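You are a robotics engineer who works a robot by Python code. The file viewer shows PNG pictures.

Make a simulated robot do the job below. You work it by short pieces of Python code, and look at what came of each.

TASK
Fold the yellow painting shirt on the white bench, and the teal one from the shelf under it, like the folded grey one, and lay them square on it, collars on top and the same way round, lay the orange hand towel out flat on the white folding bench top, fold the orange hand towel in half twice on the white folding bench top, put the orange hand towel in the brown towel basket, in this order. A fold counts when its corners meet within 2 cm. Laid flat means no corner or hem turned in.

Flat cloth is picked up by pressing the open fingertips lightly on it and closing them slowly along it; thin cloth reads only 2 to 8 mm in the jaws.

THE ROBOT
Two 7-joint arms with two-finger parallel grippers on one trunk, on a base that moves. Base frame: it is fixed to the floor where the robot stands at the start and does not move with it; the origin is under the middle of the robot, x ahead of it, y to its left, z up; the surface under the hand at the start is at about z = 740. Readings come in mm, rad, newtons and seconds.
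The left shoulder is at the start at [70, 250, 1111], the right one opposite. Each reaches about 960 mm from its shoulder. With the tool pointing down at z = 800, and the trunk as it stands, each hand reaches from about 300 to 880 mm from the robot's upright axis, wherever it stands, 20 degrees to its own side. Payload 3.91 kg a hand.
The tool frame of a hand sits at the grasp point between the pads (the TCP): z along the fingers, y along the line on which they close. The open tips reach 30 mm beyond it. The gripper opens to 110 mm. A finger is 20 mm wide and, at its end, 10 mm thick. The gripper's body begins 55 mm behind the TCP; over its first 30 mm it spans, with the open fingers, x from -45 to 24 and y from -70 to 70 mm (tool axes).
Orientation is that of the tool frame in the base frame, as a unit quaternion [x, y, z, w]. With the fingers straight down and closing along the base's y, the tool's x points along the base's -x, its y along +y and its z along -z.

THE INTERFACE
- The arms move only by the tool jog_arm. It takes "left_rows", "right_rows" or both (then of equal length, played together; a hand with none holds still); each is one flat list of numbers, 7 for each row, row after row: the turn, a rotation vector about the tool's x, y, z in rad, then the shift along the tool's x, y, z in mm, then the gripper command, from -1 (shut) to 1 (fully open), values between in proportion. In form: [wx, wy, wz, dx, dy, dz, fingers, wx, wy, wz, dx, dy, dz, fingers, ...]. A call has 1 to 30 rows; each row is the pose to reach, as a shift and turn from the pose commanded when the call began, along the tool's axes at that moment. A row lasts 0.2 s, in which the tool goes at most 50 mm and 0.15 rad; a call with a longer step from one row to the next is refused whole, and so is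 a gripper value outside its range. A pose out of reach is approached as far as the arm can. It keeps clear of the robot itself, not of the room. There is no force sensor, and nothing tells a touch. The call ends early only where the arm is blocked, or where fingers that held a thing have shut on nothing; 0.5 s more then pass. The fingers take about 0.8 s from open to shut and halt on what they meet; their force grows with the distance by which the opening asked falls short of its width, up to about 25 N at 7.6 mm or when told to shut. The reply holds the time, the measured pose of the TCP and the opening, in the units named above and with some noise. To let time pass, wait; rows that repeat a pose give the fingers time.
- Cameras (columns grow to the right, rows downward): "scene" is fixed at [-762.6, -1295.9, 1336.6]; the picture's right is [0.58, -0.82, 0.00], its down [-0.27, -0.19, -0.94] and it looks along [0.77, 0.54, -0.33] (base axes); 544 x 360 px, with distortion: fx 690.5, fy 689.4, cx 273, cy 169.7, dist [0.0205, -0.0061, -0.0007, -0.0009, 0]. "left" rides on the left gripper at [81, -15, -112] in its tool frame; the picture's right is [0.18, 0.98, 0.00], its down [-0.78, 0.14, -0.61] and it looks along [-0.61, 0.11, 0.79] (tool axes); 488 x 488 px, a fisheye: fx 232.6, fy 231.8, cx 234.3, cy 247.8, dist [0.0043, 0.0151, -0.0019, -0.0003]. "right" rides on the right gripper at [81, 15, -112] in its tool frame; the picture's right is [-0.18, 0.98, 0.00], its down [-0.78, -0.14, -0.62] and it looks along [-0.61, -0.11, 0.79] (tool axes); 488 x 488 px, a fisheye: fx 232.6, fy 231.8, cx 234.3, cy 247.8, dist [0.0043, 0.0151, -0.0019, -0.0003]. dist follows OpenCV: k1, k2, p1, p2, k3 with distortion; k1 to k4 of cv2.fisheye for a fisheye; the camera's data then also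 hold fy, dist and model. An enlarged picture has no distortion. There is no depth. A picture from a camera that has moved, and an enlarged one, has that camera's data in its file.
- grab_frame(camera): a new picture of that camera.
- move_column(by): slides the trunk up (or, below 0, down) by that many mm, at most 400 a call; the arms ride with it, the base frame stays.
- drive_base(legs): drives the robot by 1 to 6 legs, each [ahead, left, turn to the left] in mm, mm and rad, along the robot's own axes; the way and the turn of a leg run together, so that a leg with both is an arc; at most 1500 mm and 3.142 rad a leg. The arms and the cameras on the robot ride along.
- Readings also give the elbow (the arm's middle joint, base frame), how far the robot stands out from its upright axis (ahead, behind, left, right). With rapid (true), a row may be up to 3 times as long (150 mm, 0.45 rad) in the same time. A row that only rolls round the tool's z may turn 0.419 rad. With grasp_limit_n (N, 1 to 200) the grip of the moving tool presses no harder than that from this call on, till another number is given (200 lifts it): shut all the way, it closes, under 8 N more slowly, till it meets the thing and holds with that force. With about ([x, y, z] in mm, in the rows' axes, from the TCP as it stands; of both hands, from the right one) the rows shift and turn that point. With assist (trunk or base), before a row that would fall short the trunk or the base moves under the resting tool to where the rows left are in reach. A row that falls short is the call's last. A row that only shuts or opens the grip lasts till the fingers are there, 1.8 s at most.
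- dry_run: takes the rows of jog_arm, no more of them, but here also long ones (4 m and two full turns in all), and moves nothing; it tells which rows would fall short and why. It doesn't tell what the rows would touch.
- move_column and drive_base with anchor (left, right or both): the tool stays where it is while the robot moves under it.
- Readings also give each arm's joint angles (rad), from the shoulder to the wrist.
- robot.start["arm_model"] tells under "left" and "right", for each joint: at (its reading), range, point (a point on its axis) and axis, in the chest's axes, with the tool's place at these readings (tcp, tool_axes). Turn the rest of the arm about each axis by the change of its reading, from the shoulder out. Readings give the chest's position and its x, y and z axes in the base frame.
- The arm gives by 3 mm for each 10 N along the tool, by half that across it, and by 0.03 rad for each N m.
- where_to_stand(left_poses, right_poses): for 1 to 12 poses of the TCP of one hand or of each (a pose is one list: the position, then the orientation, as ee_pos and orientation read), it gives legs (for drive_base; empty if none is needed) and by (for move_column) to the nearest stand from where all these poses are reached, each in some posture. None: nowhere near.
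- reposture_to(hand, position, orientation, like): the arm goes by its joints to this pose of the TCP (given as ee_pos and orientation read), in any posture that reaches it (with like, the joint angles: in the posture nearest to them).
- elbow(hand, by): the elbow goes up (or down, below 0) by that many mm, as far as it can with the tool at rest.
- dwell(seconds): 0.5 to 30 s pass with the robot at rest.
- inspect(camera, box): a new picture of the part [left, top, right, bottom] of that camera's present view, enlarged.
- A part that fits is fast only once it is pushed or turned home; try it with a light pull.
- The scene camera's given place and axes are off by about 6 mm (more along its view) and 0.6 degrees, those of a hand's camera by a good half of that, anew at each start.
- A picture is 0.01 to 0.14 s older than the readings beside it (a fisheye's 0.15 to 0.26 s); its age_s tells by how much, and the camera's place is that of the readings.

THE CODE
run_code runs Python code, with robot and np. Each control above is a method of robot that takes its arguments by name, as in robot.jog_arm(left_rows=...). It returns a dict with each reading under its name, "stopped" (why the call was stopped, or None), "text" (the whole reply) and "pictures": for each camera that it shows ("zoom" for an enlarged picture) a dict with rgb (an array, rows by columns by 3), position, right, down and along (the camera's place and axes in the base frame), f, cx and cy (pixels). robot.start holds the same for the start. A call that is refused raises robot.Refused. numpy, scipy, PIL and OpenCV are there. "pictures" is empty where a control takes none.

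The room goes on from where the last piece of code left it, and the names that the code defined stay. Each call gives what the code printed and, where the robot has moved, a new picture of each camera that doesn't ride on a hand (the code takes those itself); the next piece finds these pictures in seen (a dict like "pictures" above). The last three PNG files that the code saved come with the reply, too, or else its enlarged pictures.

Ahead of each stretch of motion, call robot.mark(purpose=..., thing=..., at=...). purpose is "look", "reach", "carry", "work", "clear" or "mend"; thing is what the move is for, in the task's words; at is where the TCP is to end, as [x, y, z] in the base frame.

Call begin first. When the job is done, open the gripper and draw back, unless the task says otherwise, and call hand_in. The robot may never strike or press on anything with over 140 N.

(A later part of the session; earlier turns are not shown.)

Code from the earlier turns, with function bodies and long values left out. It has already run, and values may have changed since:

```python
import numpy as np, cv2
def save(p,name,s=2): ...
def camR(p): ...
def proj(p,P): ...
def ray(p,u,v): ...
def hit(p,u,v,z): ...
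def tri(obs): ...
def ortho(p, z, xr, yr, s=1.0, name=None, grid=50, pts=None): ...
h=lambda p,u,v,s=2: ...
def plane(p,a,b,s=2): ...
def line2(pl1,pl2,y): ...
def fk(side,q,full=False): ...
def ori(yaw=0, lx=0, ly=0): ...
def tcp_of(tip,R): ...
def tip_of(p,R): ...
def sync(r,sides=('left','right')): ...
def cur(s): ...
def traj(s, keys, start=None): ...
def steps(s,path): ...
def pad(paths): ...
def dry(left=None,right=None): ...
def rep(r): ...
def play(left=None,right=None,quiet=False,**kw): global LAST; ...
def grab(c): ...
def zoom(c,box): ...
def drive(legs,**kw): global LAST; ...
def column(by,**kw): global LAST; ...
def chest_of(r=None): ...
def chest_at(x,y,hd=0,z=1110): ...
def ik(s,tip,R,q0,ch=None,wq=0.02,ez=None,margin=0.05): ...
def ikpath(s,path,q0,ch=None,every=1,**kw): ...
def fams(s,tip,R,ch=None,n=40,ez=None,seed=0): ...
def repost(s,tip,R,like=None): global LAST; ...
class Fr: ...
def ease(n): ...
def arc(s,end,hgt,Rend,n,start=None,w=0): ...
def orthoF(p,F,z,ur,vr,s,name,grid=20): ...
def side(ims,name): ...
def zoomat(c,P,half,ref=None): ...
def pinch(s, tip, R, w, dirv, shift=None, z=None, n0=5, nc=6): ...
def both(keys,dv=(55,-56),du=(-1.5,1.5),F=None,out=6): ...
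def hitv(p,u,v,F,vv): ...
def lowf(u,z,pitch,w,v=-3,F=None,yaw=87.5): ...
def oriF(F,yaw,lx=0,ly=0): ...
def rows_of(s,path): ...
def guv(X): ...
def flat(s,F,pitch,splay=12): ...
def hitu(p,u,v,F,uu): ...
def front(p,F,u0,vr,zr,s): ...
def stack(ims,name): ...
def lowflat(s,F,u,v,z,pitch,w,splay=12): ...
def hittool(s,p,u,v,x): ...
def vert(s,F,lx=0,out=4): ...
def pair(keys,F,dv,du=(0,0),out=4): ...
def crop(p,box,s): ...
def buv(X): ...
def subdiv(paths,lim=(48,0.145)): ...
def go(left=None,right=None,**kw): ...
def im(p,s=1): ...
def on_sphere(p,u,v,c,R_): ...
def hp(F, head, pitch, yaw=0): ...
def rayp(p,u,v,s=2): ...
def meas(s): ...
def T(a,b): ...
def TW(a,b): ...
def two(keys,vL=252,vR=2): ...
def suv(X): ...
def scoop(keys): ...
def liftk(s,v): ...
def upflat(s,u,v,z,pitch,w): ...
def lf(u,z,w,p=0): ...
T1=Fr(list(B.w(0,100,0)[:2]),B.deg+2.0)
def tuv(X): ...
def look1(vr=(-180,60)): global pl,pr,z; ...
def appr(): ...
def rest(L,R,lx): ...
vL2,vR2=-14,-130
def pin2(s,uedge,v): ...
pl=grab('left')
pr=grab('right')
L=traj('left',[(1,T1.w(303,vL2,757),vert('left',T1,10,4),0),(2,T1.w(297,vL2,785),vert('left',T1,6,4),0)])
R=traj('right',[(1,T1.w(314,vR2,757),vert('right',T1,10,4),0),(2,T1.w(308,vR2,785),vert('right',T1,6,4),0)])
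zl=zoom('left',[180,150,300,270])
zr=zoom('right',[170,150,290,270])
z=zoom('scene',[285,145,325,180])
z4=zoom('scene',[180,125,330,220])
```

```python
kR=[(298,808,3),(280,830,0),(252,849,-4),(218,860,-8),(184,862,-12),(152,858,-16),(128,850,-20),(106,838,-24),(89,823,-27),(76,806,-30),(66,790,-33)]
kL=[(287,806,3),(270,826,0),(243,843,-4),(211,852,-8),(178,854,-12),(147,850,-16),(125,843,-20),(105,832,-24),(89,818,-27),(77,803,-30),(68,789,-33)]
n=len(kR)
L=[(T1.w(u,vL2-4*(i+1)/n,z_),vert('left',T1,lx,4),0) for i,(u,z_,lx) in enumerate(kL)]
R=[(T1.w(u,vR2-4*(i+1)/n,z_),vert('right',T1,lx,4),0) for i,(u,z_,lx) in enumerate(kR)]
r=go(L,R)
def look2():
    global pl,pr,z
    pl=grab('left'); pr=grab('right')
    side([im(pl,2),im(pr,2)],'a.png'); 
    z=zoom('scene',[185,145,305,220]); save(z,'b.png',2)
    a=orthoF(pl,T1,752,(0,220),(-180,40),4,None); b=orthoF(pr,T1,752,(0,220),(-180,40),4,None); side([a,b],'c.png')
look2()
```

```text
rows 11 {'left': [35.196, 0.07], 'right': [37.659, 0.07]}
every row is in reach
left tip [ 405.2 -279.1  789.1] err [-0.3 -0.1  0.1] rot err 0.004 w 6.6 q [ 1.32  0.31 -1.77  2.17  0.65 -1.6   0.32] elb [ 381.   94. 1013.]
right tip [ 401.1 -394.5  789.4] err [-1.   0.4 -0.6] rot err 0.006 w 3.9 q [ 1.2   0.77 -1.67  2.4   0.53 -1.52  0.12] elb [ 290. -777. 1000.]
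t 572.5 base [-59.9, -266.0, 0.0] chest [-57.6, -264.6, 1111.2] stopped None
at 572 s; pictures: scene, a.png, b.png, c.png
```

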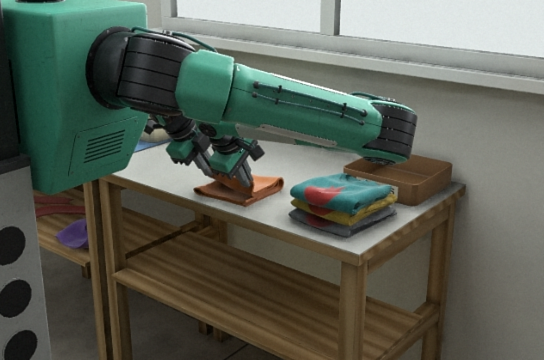

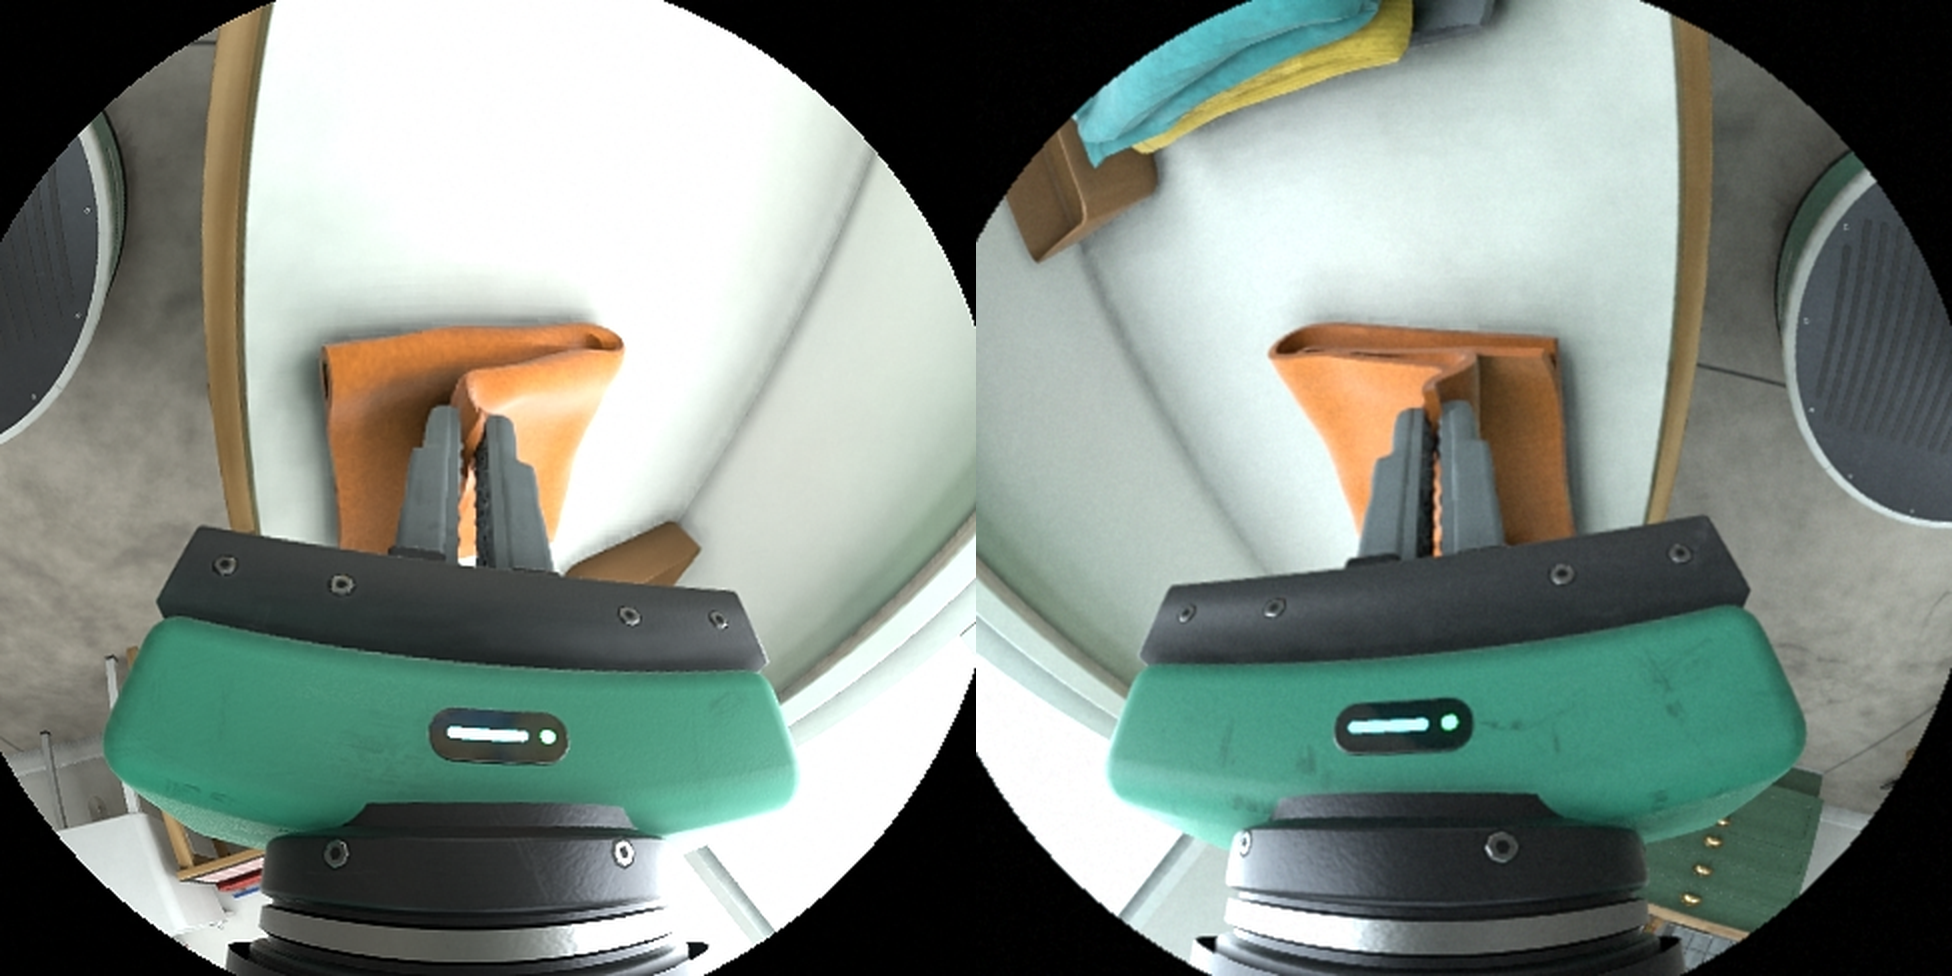

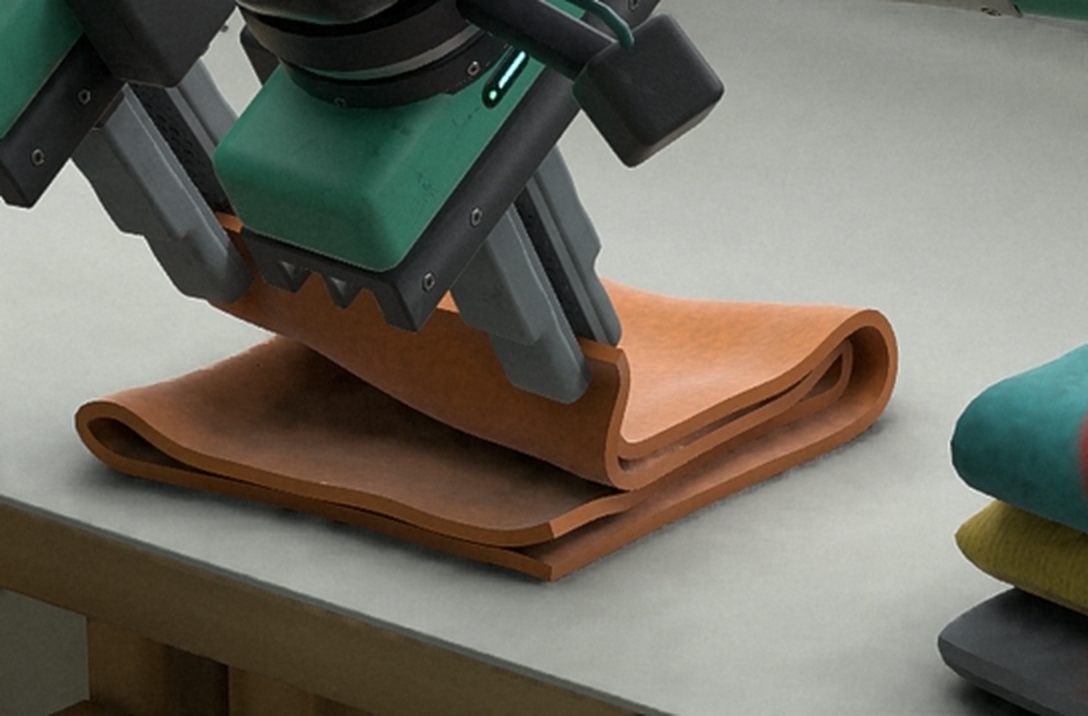

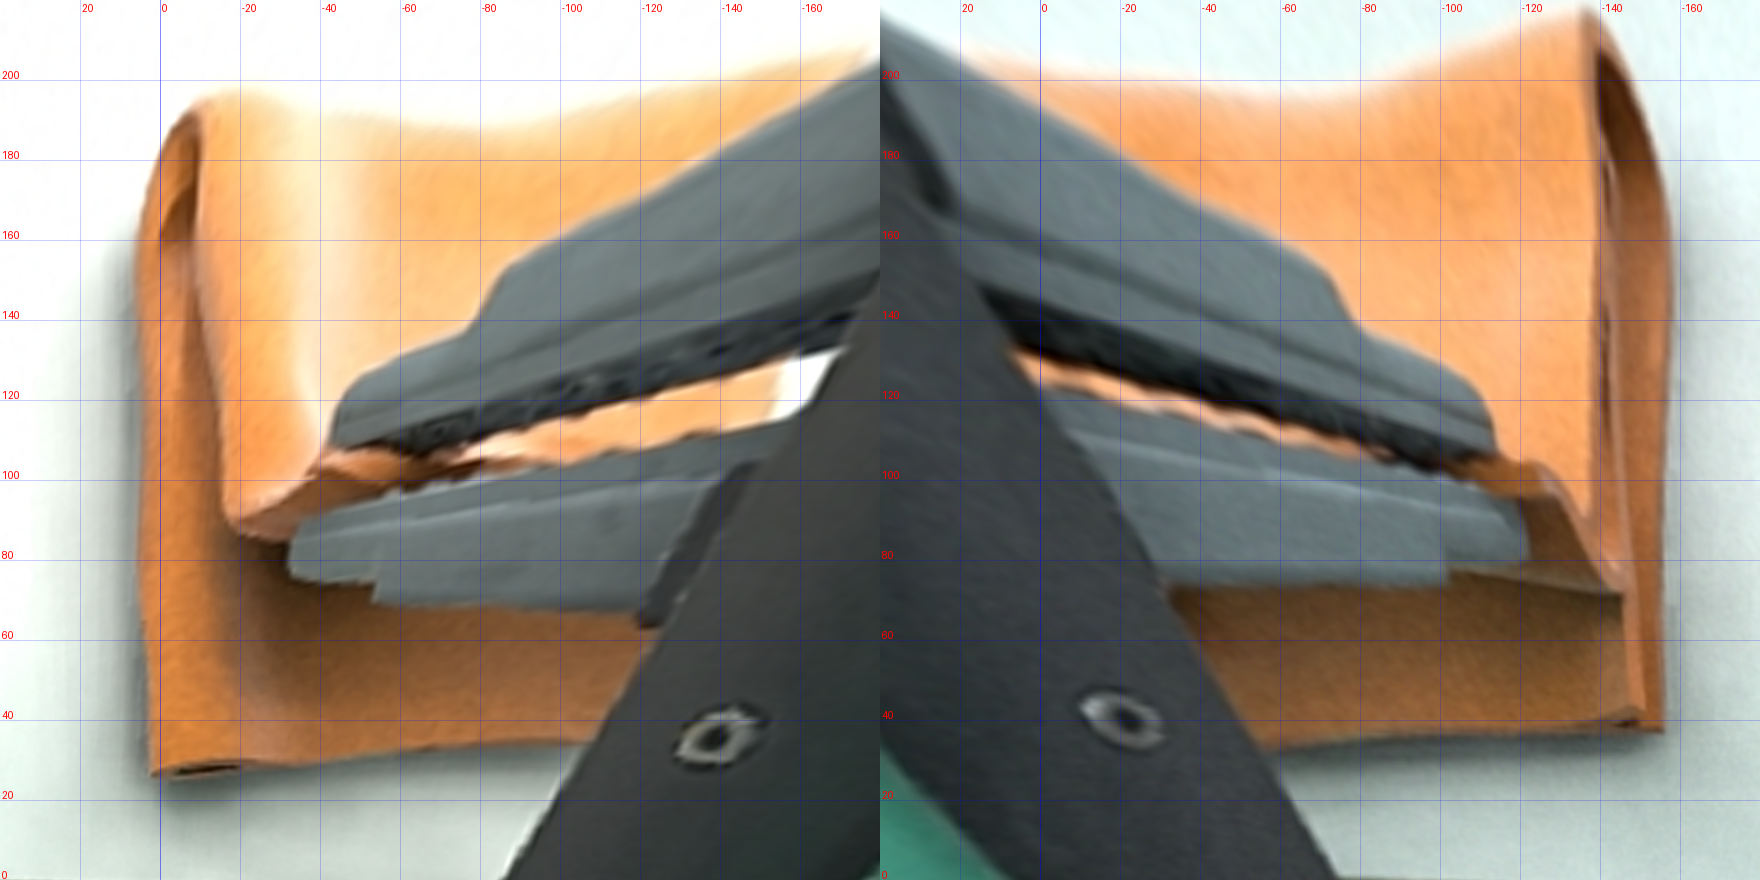

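```python
z5=zoom('scene',[238,172,292,212]); save(z5,'a.png',2)
zr=zoom('right',[135,130,315,250]); save(zr,'b.png',2)
zl=zoom('left',[150,130,330,250]); save(zl,'c.png',2)
```

```text
at 572 s; pictures: a.png, b.png, c.png
```

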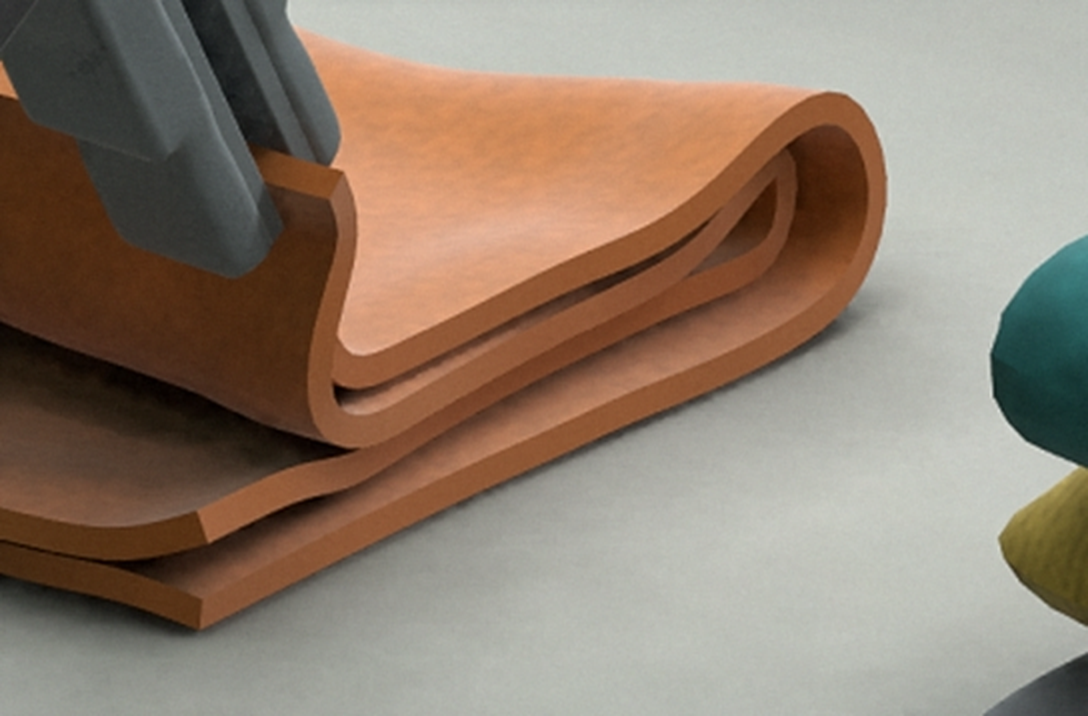

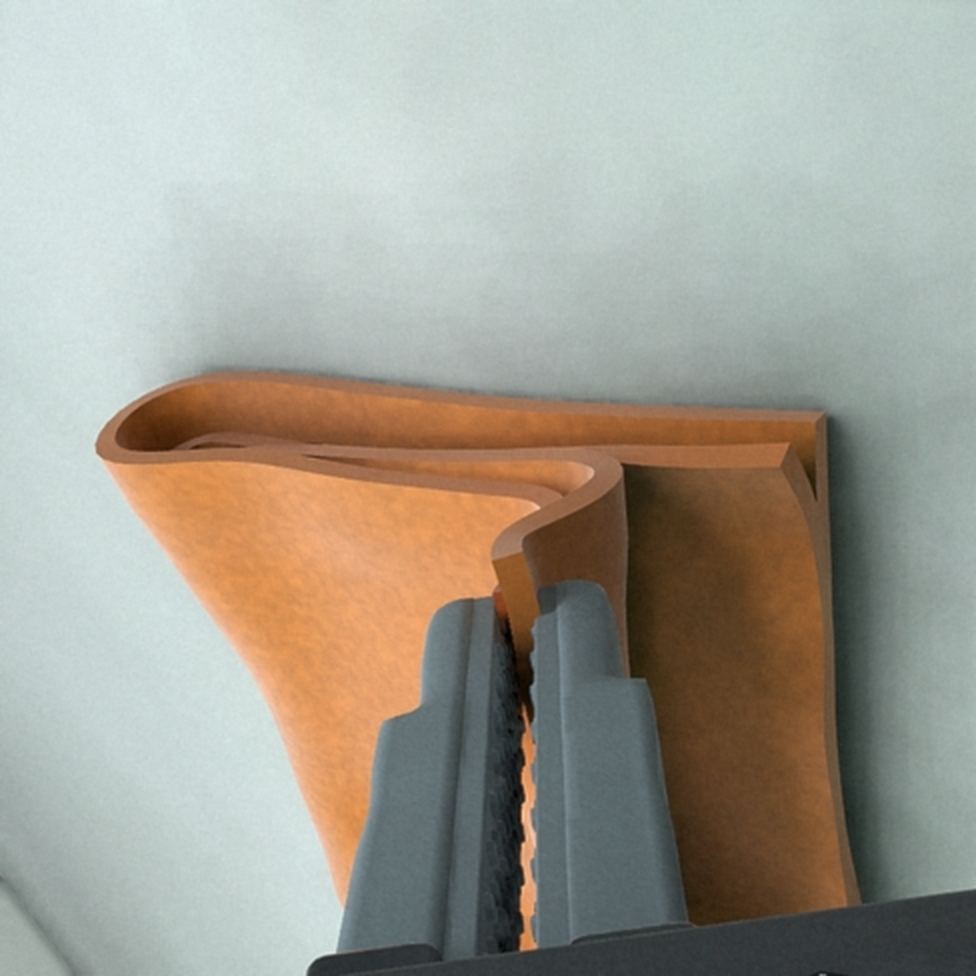

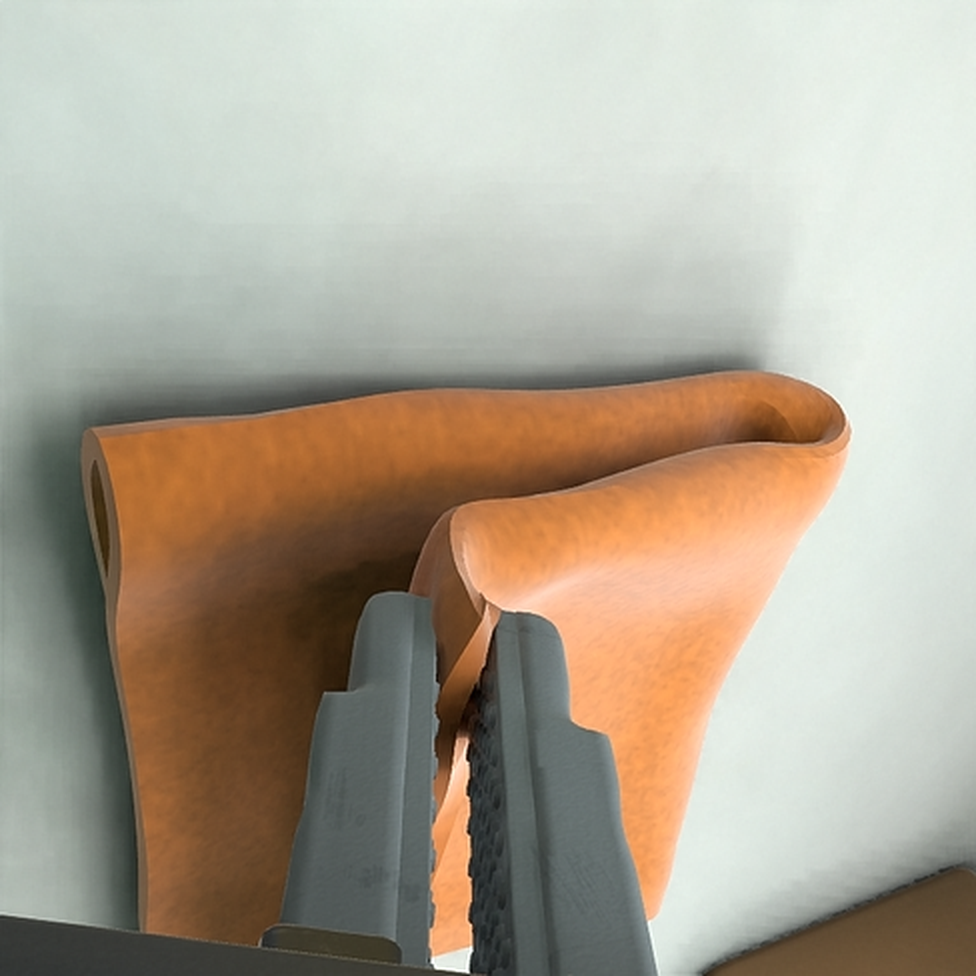

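```python
c1=hit(zr,822/2,418/2,746); print('L1 corner',np.round(tuv(c1),1))
for vv in (-150,-154):
    P=np.array([hitv(zr,u/2,v/2,T1,vv) for u,v in [(783,467),(420,456),(560,453),(598,464),(608,482),(560,514),(512,542),(508,558)]]); s_=np.r_[0,np.cumsum(np.linalg.norm(np.diff(P[1:],axis=0),axis=1))]
    print(np.round(P,1)); print(np.round(s_,1), 'end u',P[1,0]-s_[-1])
# scene
c=tuv(hit(z5,201/2,598/2,746)); print('scene L1',np.round(c,1))
for nm,pts,vv in [('L3',[(530,330),(420,400),(365,428),(333,425),(322,390),(330,320),(345,250),(338,185)],c[1]+1),('L4',[(520,288),(420,345),(365,370),(342,365),(335,335)],c[1]+7)]:
    P=np.array([hitv(z5,u/2,v/2,T1,vv) for u,v in pts]); s_=np.r_[0,np.cumsum(np.linalg.norm(np.diff(P,axis=0),axis=1))]; print(nm,np.round(P,1),np.round(s_,1),'end u',P[0,0]-s_[-1])
print('L2',np.round(hitv(z5,198/2,511/2,T1,c[1]+1),1))
print('left near corner',np.round(tuv(hit(zl,92/2,428/2,752)),1))
for vv in (0,-4):
    P=np.array([hitv(zl,u/2,v/2,T1,vv) for u,v in [(92,428),(850,425),(720,447),(560,490),(455,508),(460,570),(485,600)]]); print(np.round(P,1))
```

```text
L1 corner [  39.4 -152.1  746. ]
[[  40.7 -150.   757.4]
 [ 103.3 -150.   764. ]
 [  78.  -150.   759. ]
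 [  69.5 -150.   761.3]
 [  64.8 -150.   766.3]
 [  67.1 -150.   776.6]
 [  69.9 -150.   785.3]
 [  67.9 -150.   789.2]]
[ 0.  25.7 34.6 41.5 51.9 61.1 65.5] end u 37.77298055919644
[[  37.3 -154.   764.8]
 [  96.5 -154.   771.1]
 [  72.6 -154.   766.3]
 [  64.5 -154.   768.5]
 [  60.1 -154.   773.2]
 [  62.2 -154.   782.9]
 [  64.9 -154.   791.1]
 [  63.  -154.   794.9]]
[ 0.  24.3 32.7 39.2 49.1 57.8 61.9] end u 34.518967736669744
scene L1 [  31.  -164.7  746. ]
L3 [[ 101.2 -163.7  759.4]
 [  77.7 -163.7  757.3]
 [  66.2 -163.7  757.2]
 [  59.6 -163.7  759.7]
 [  57.4 -163.7  765.2]
 [  59.2 -163.7  774. ]
 [  62.4 -163.7  782.4]
 [  61.1 -163.7  791.6]] [ 0.  23.6 35.1 42.2 48.1 57.1 66.1 75.3] end u 25.854783193719896
L4 [[ 107.1 -157.7  762. ]
 [  85.7 -157.7  760.9]
 [  74.1 -157.7  761.1]
 [  69.3 -157.7  763.3]
 [  67.9 -157.7  767.9]] [ 0.  21.5 33.1 38.3 43.1] end u 64.0807232714061
L2 [  31.9 -163.7  757.1]
left near corner [ 27.2   2.  752. ]
[[ 28.5  -0.  747.9]
 [174.9   0.  765.8]
 [134.5  -0.  769.4]
 [ 91.6  -0.  777.6]
 [ 70.8  -0.  779.2]
 [ 62.1   0.  794.3]
 [ 61.4   0.  801.6]]
[[ 31.2  -4.  739.8]
 [185.6  -4.  758.7]
 [143.   -4.  762.5]
 [ 97.7  -4.  771.1]
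 [ 75.8  -4.  772.9]
 [ 66.6  -4.  788.8]
 [ 65.8  -4.  796.4]]
at 572 s; pictures: none, as the robot has not moved
```

```python
L=traj('left',[(1,T1.w(58,-16,782),vert('left',T1,-38,4),0),(1,T1.w(50,-15,776),vert('left',T1,-42,4),0),(1,T1.w(45,-14,772),vert('left',T1,-45,4),0)])
R=traj('right',[(1,T1.w(59,-135,781),vert('right',T1,-38,4),0),(1,T1.w(53,-136,774),vert('right',T1,-42,4),0),(1,T1.w(49,-136,769),vert('right',T1,-45,4),0)])
r=go(L,R)
def look3():
    global z5,zr,zl
    z5=zoom('scene',[185,160,295,220]); save(z5,'a.png',2)
    zr=zoom('right',[115,130,315,250]); save(zr,'b.png',2)
    zl=zoom('left',[150,130,350,250]); save(zl,'c.png',2)
look3()
```

```text
rows 3 {'left': [14.951, 0.087], 'right': [13.961, 0.087]}
every row is in reach
left tip [ 382.7 -275.9  772.3] err [ 0.2 -1.2  0.3] rot err 0.003 w 6.6 q [ 1.27  0.26 -1.92  2.23  0.34 -1.74  0.46] elb [379.  72. 989.]
right tip [ 383.9 -395.7  768.6] err [-1.2  1.  -0.4] rot err 0.007 w 4.2 q [ 1.09  0.76 -1.82  2.44  0.12 -1.59  0.23] elb [ 279. -772.  967.]
t 573.5 base [-59.9, -266.0, 0.0] chest [-57.8, -264.6, 1111.5] stopped None
at 573 s; pictures: scene, a.png, b.png, c.png
```

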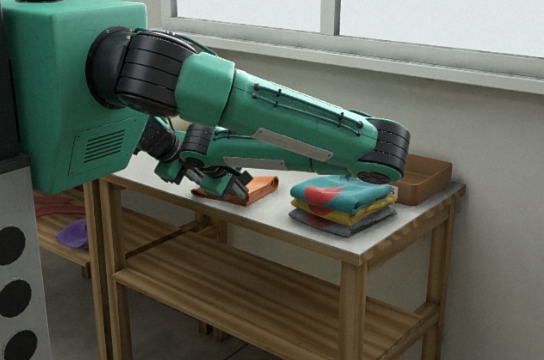

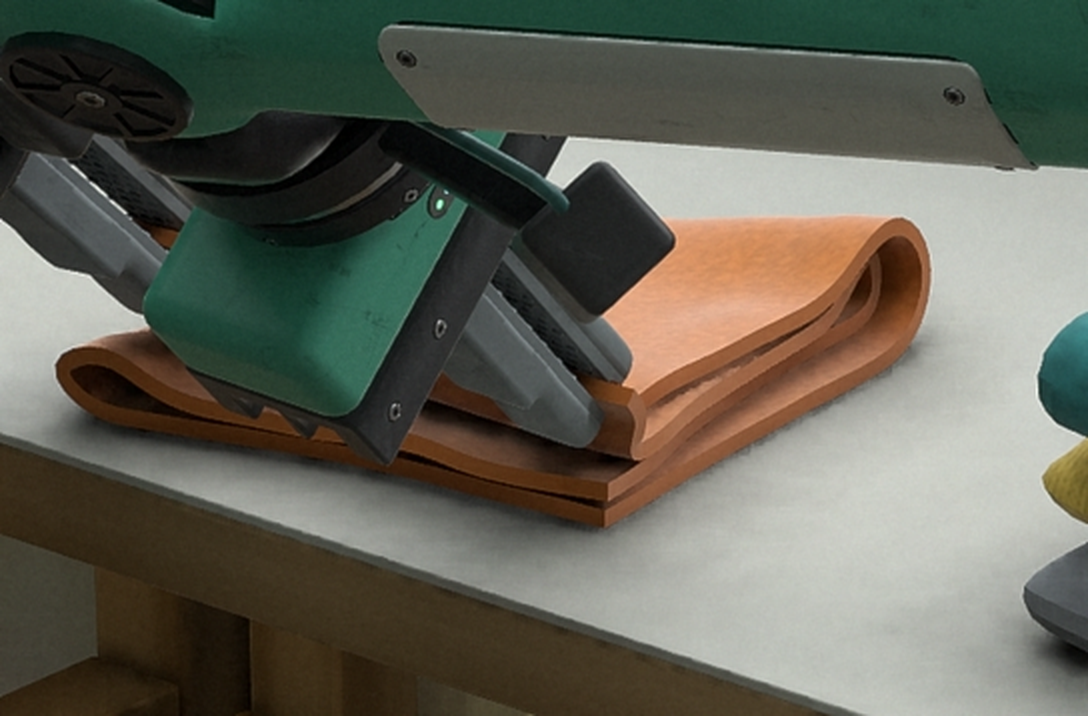

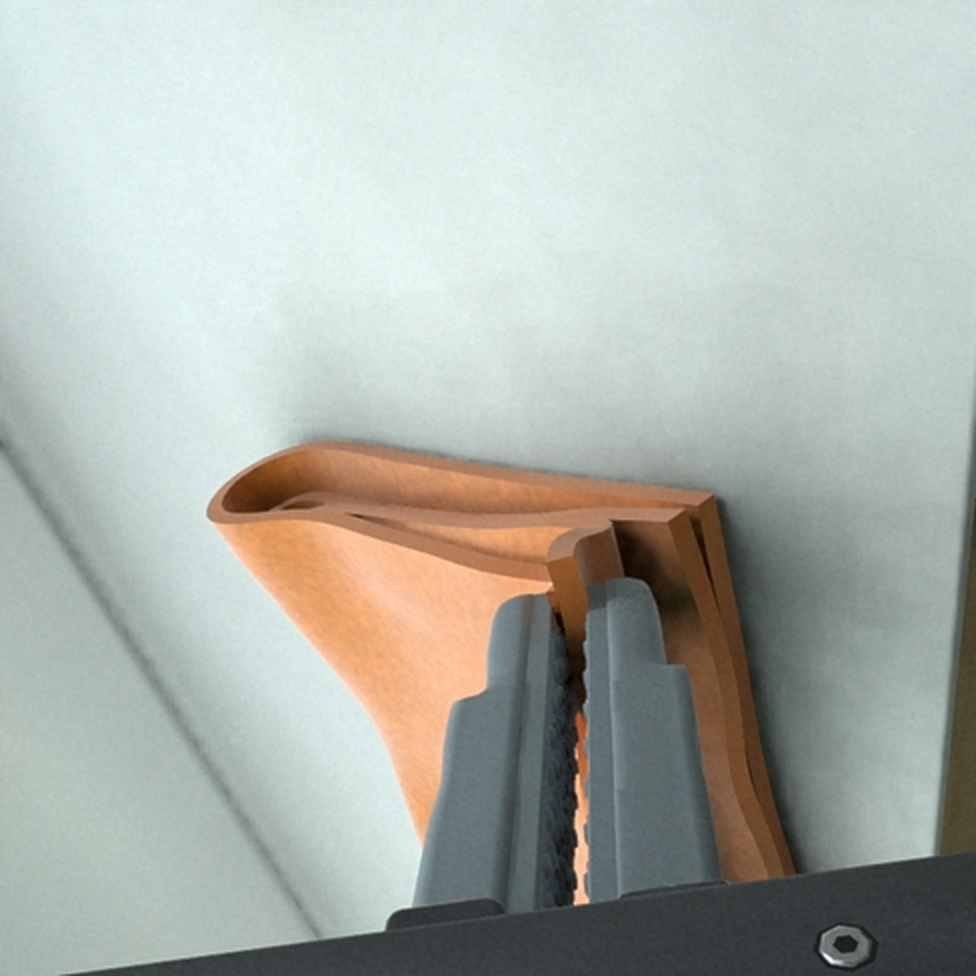

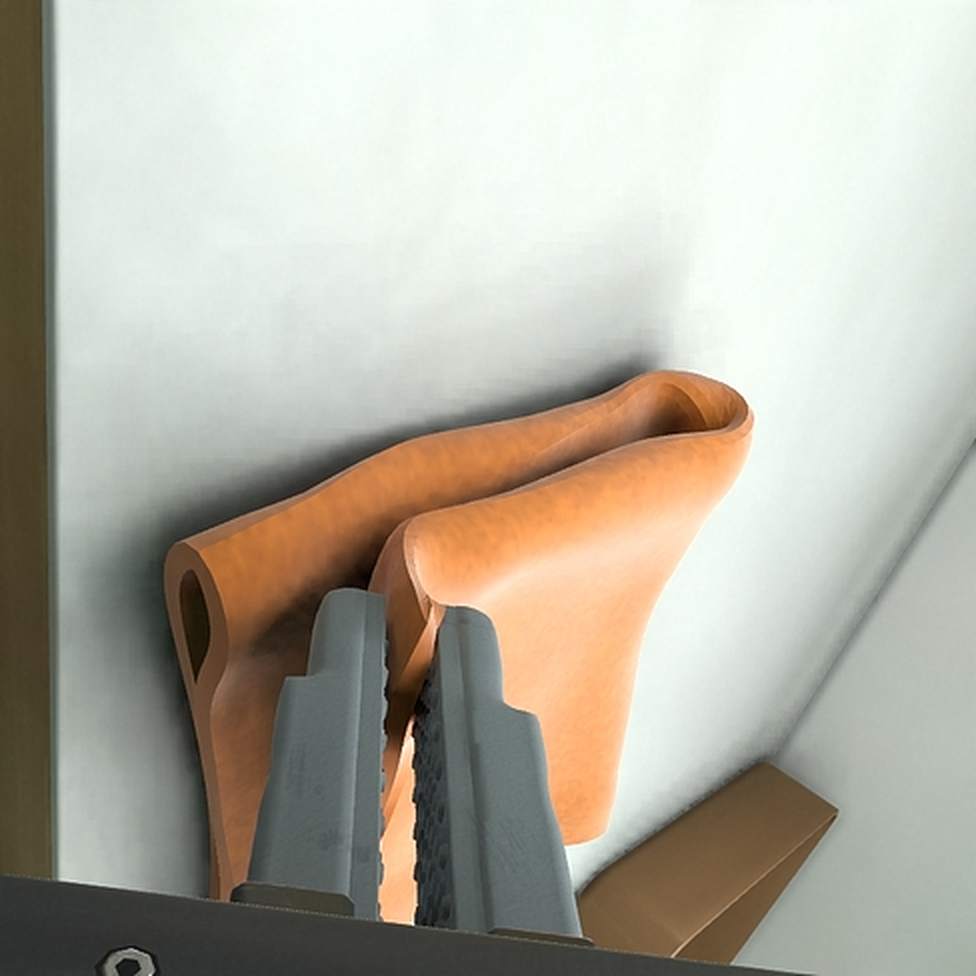

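```python
print('left near corner',np.round(tuv(hit(zl,185/2,545/2,752)),1))
for vv in (4,0,-4):
    P=np.array([hitv(zl,u/2,v/2,T1,vv) for u,v in [(185,545),(752,410),(640,440),(500,495),(410,520),(412,570),(432,603)]]); print(vv,np.round(P,1))
print('scene near-left',np.round(tuv(hit(z5,57/2,375/2,752)),1),' near-right',np.round(tuv(hit(z5,606/2,510/2,746)),1))
print('right cam L1',np.round(tuv(hit(zr,714/2,500/2,746)),1))
print('before: scene near-left',np.round(tuv(hit(z,76/2,425/2,752)),1))
P=np.array([hitv(zr,u/2,v/2,T1,-152) for u,v in [(670,520),(480,520),(570,517),(600,525),(585,540),(560,558)]]); print(np.round(P,1))
pl=grab('left'); pr=grab('right')
a=orthoF(pl,T1,752,(0,220),(-180,40),4,None); b=orthoF(pr,T1,752,(0,220),(-180,40),4,None); side([a,b],'c.png')
```

```text
left near corner [ 1.58e+01 -7.00e-01  7.52e+02]
4 [[ 10.9   4.  758.6]
 [175.1   4.  760.8]
 [124.2   4.  761.3]
 [ 71.5   4.  766.6]
 [ 48.6   4.  766.6]
 [ 37.6   4.  778.1]
 [ 33.9   4.  786.1]]
0 [[ 15.1   0.  753. ]
 [188.6   0.  755.3]
 [134.8   0.  755.8]
 [ 79.1   0.  761.4]
 [ 54.9   0.  761.4]
 [ 43.3  -0.  773.6]
 [ 39.4   0.  782. ]]
-4 [[ 19.3  -4.  747.4]
 [202.1  -4.  749.8]
 [145.4  -4.  750.3]
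 [ 86.7  -4.  756.2]
 [ 61.3  -4.  756.3]
 [ 49.   -4.  769.1]
 [ 44.9  -4.  777.9]]
scene near-left [  9.9 -19.2 752. ]  near-right [  31.7 -165.4  746. ]
right cam L1 [  38.2 -152.6  746. ]
before: scene near-left [ 22.3 -16.2 752. ]
[[  41.6 -152.   753. ]
 [  74.2 -152.   766.6]
 [  58.8 -152.   759.1]
 [  51.7 -152.   759. ]
 [  50.6 -152.   763.7]
 [  50.4 -152.   769.6]]
at 573 s; pictures: c.png
```

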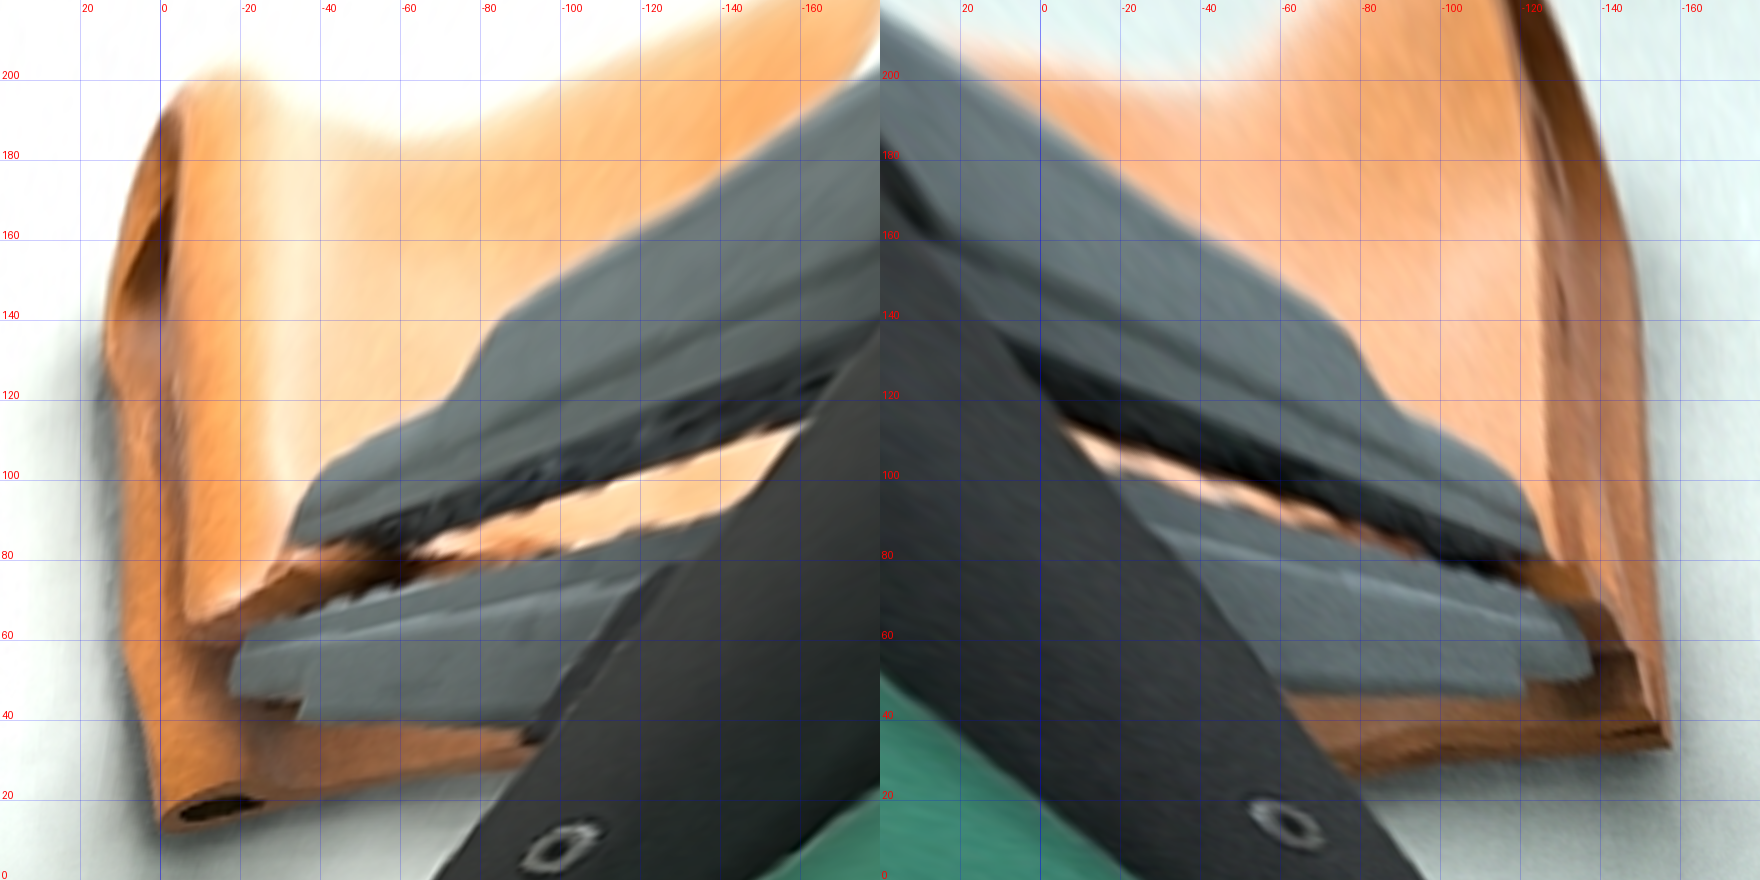

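```python
robot.mark(purpose='mend',thing='orange hand towel second fold',at=[float(x) for x in tcp_of(T1.w(50,-17,802),vert('left',T1,-33,4))])
kL=[(52,783,-40),(68,806,-35),(92,832,-29),(120,852,-23),(145,864,-18),(146,866,-17),(122,862,-20),(98,852,-24),(77,837,-27),(61,819,-30),(50,802,-33)]
kR=[(58,781,-40),(76,804,-35),(100,829,-29),(128,847,-23),(152,857,-18),(153,858,-17),(128,850,-20),(106,838,-24),(89,823,-27),(77,808,-30),(69,795,-33)]
L=[(T1.w(u,-17,z_),vert('left',T1,lx,4),0) for (u,z_,lx) in kL]
R=[(T1.w(u,-135,z_),vert('right',T1,lx,4),0) for (u,z_,lx) in kR]
r=go(L,R)
look3()
```

```text
rows 11 {'left': [38.419, 0.105], 'right': [37.705, 0.105]}
every row is in reach
left tip [ 386.7 -278.9  802.8] err [-0.8 -1.2  0.8] rot err 0.004 w 6.6 q [ 1.34  0.3  -1.76  2.22  0.67 -1.65  0.37] elb [ 384.   88. 1019.]
right tip [ 403.4 -394.6  795.3] err [-1.7  1.3  0.3] rot err 0.010 w 3.9 q [ 1.21  0.78 -1.67  2.4   0.56 -1.51  0.12] elb [ 291. -779. 1005.]
t 576.2 base [-59.8, -266.0, 0.0] chest [-57.6, -264.5, 1111.3] stopped None
at 576 s; pictures: scene, a.png, b.png, c.png
```

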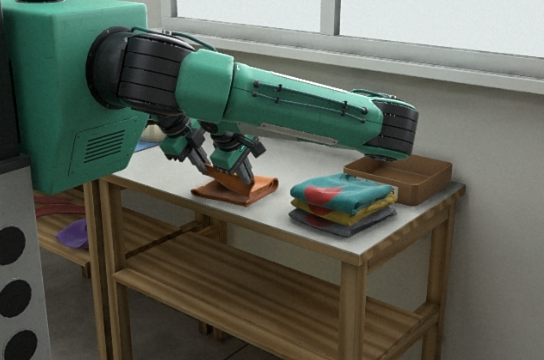

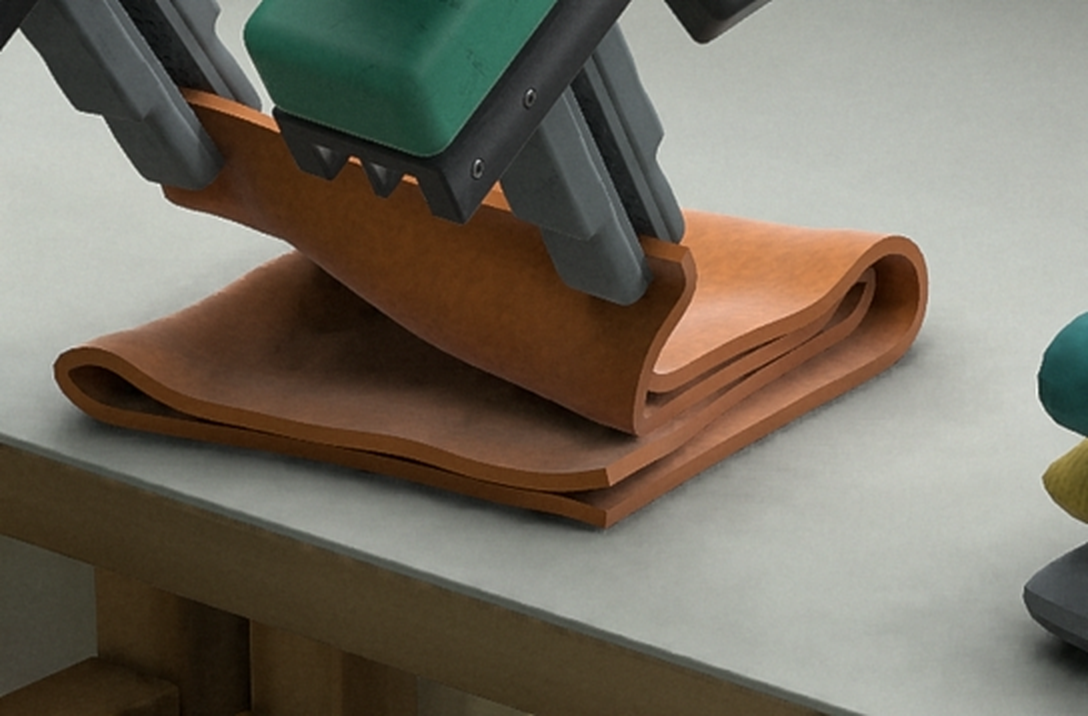

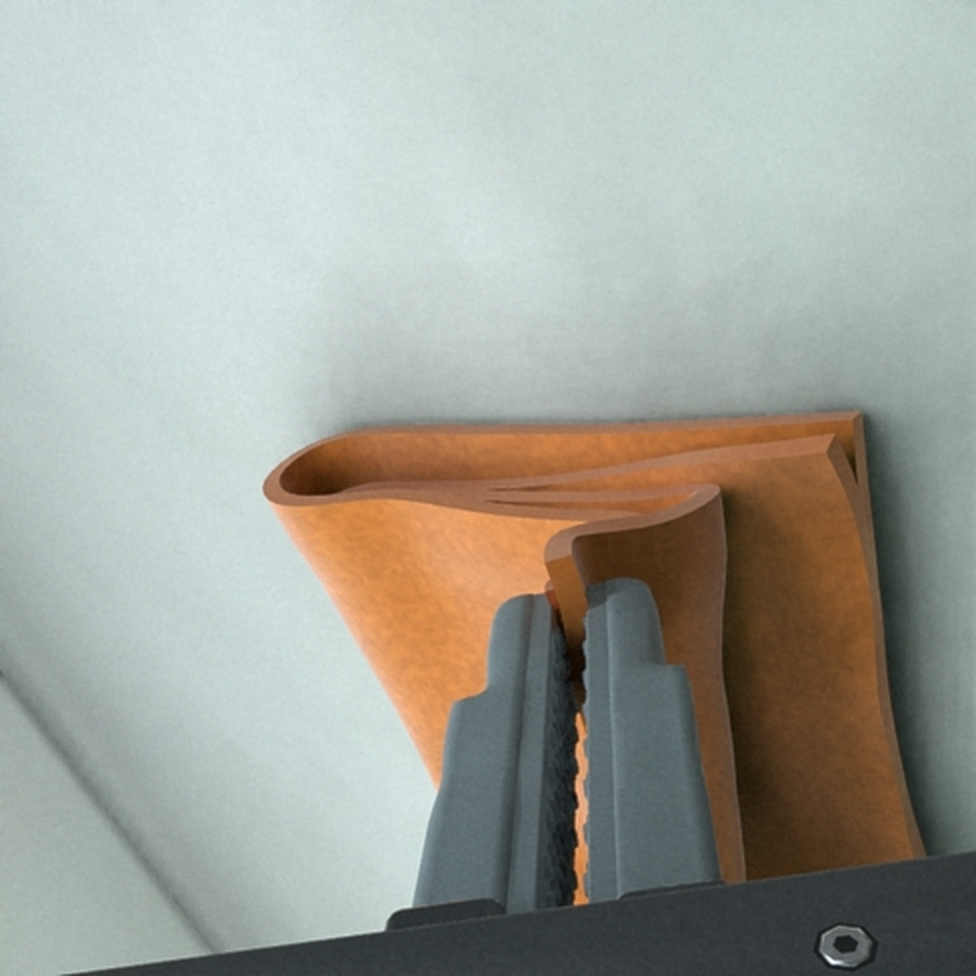

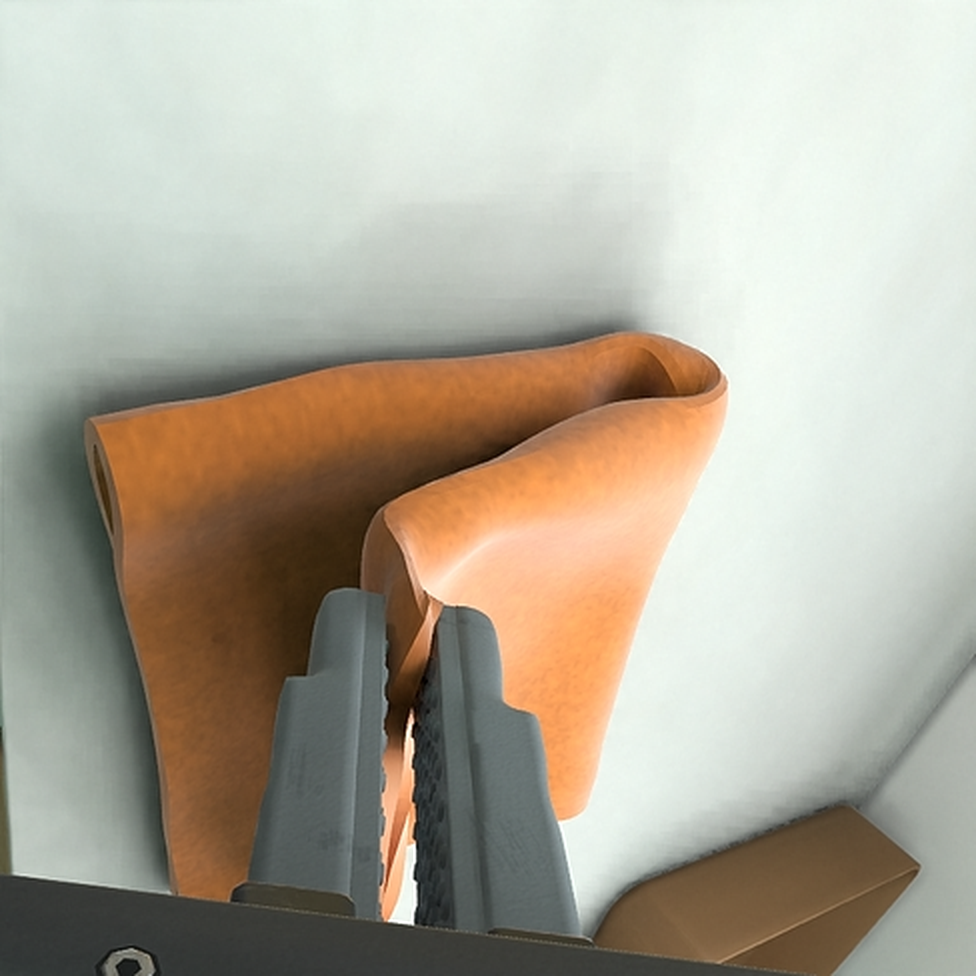

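```python
zs=zoom('scene',[190,160,225,185]); save(zs,'a.png',2)
zl2=zoom('left',[205,180,265,240]); save(zl2,'b.png',2)
print('left near corner',np.round(tuv(hit(zl,92/2,420/2,752)),1))
for vv in (6,2,-2):
    P=np.array([hitv(zl,u/2,v/2,T1,vv) for u,v in [(92,420),(727,380),(620,403),(500,455),(385,505),(425,590)]]); print(vv,np.round(P,1))
c1=hit(zr,862/2,420/2,746); print('L1 corner',np.round(tuv(c1),1))
for vv in (-148,-152):
    P=np.array([hitv(zr,u/2,v/2,T1,vv) for u,v in [(828,453),(560,495),(660,490),(705,490),(712,500),(660,522),(580,533),(555,545),(560,560)]]); s_=np.r_[0,np.cumsum(np.linalg.norm(np.diff(P[1:],axis=0),axis=1))]
    print(np.round(P,1)); print(np.round(s_,1), 'end u',P[1,0]-s_[-1])
```

```text
left near corner [ 15.2  -0.8 752. ]
6 [[ 10.2   6.  766.4]
 [165.2   6.  761. ]
 [121.    6.  770. ]
 [ 75.4   6.  787.4]
 [ 43.7   6.  799.5]
 [ 36.4   6.  821.7]]
2 [[ 13.2   2.  757.9]
 [177.4   2.  752.2]
 [130.6   2.  761.7]
 [ 82.3   2.  780.1]
 [ 48.7   2.  792.9]
 [ 41.    2.  816.5]]
-2 [[ 16.1  -2.  749.3]
 [189.6  -2.  743.3]
 [140.2  -2.  753.4]
 [ 89.1  -2.  772.8]
 [ 53.6  -2.  786.4]
 [ 45.5  -2.  811.3]]
L1 corner [  40.2 -151.9  746. ]
[[  44.5 -148.   750.7]
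 [  86.3 -148.   773.2]
 [  68.2 -148.   768.2]
 [  60.1 -148.   766.7]
 [  57.2 -148.   769.7]
 [  62.6 -148.   778.2]
 [  74.8 -148.   784.4]
 [  77.  -148.   788.8]
 [  73.3 -148.   792.8]]
[ 0.  18.8 27.1 31.2 41.2 54.9 59.8 65.2] end u 21.113657845574323
[[  41.2 -152.   758.5]
 [  80.9 -152.   779.8]
 [  63.7 -152.   775. ]
 [  56.  -152.   773.7]
 [  53.3 -152.   776.5]
 [  58.4 -152.   784.5]
 [  69.9 -152.   790.4]
 [  72.  -152.   794.6]
 [  68.5 -152.   798.4]]
[ 0.  17.8 25.6 29.6 39.1 52.  56.7 61.8] end u 19.037219682435833
at 576 s; pictures: a.png, b.png
```

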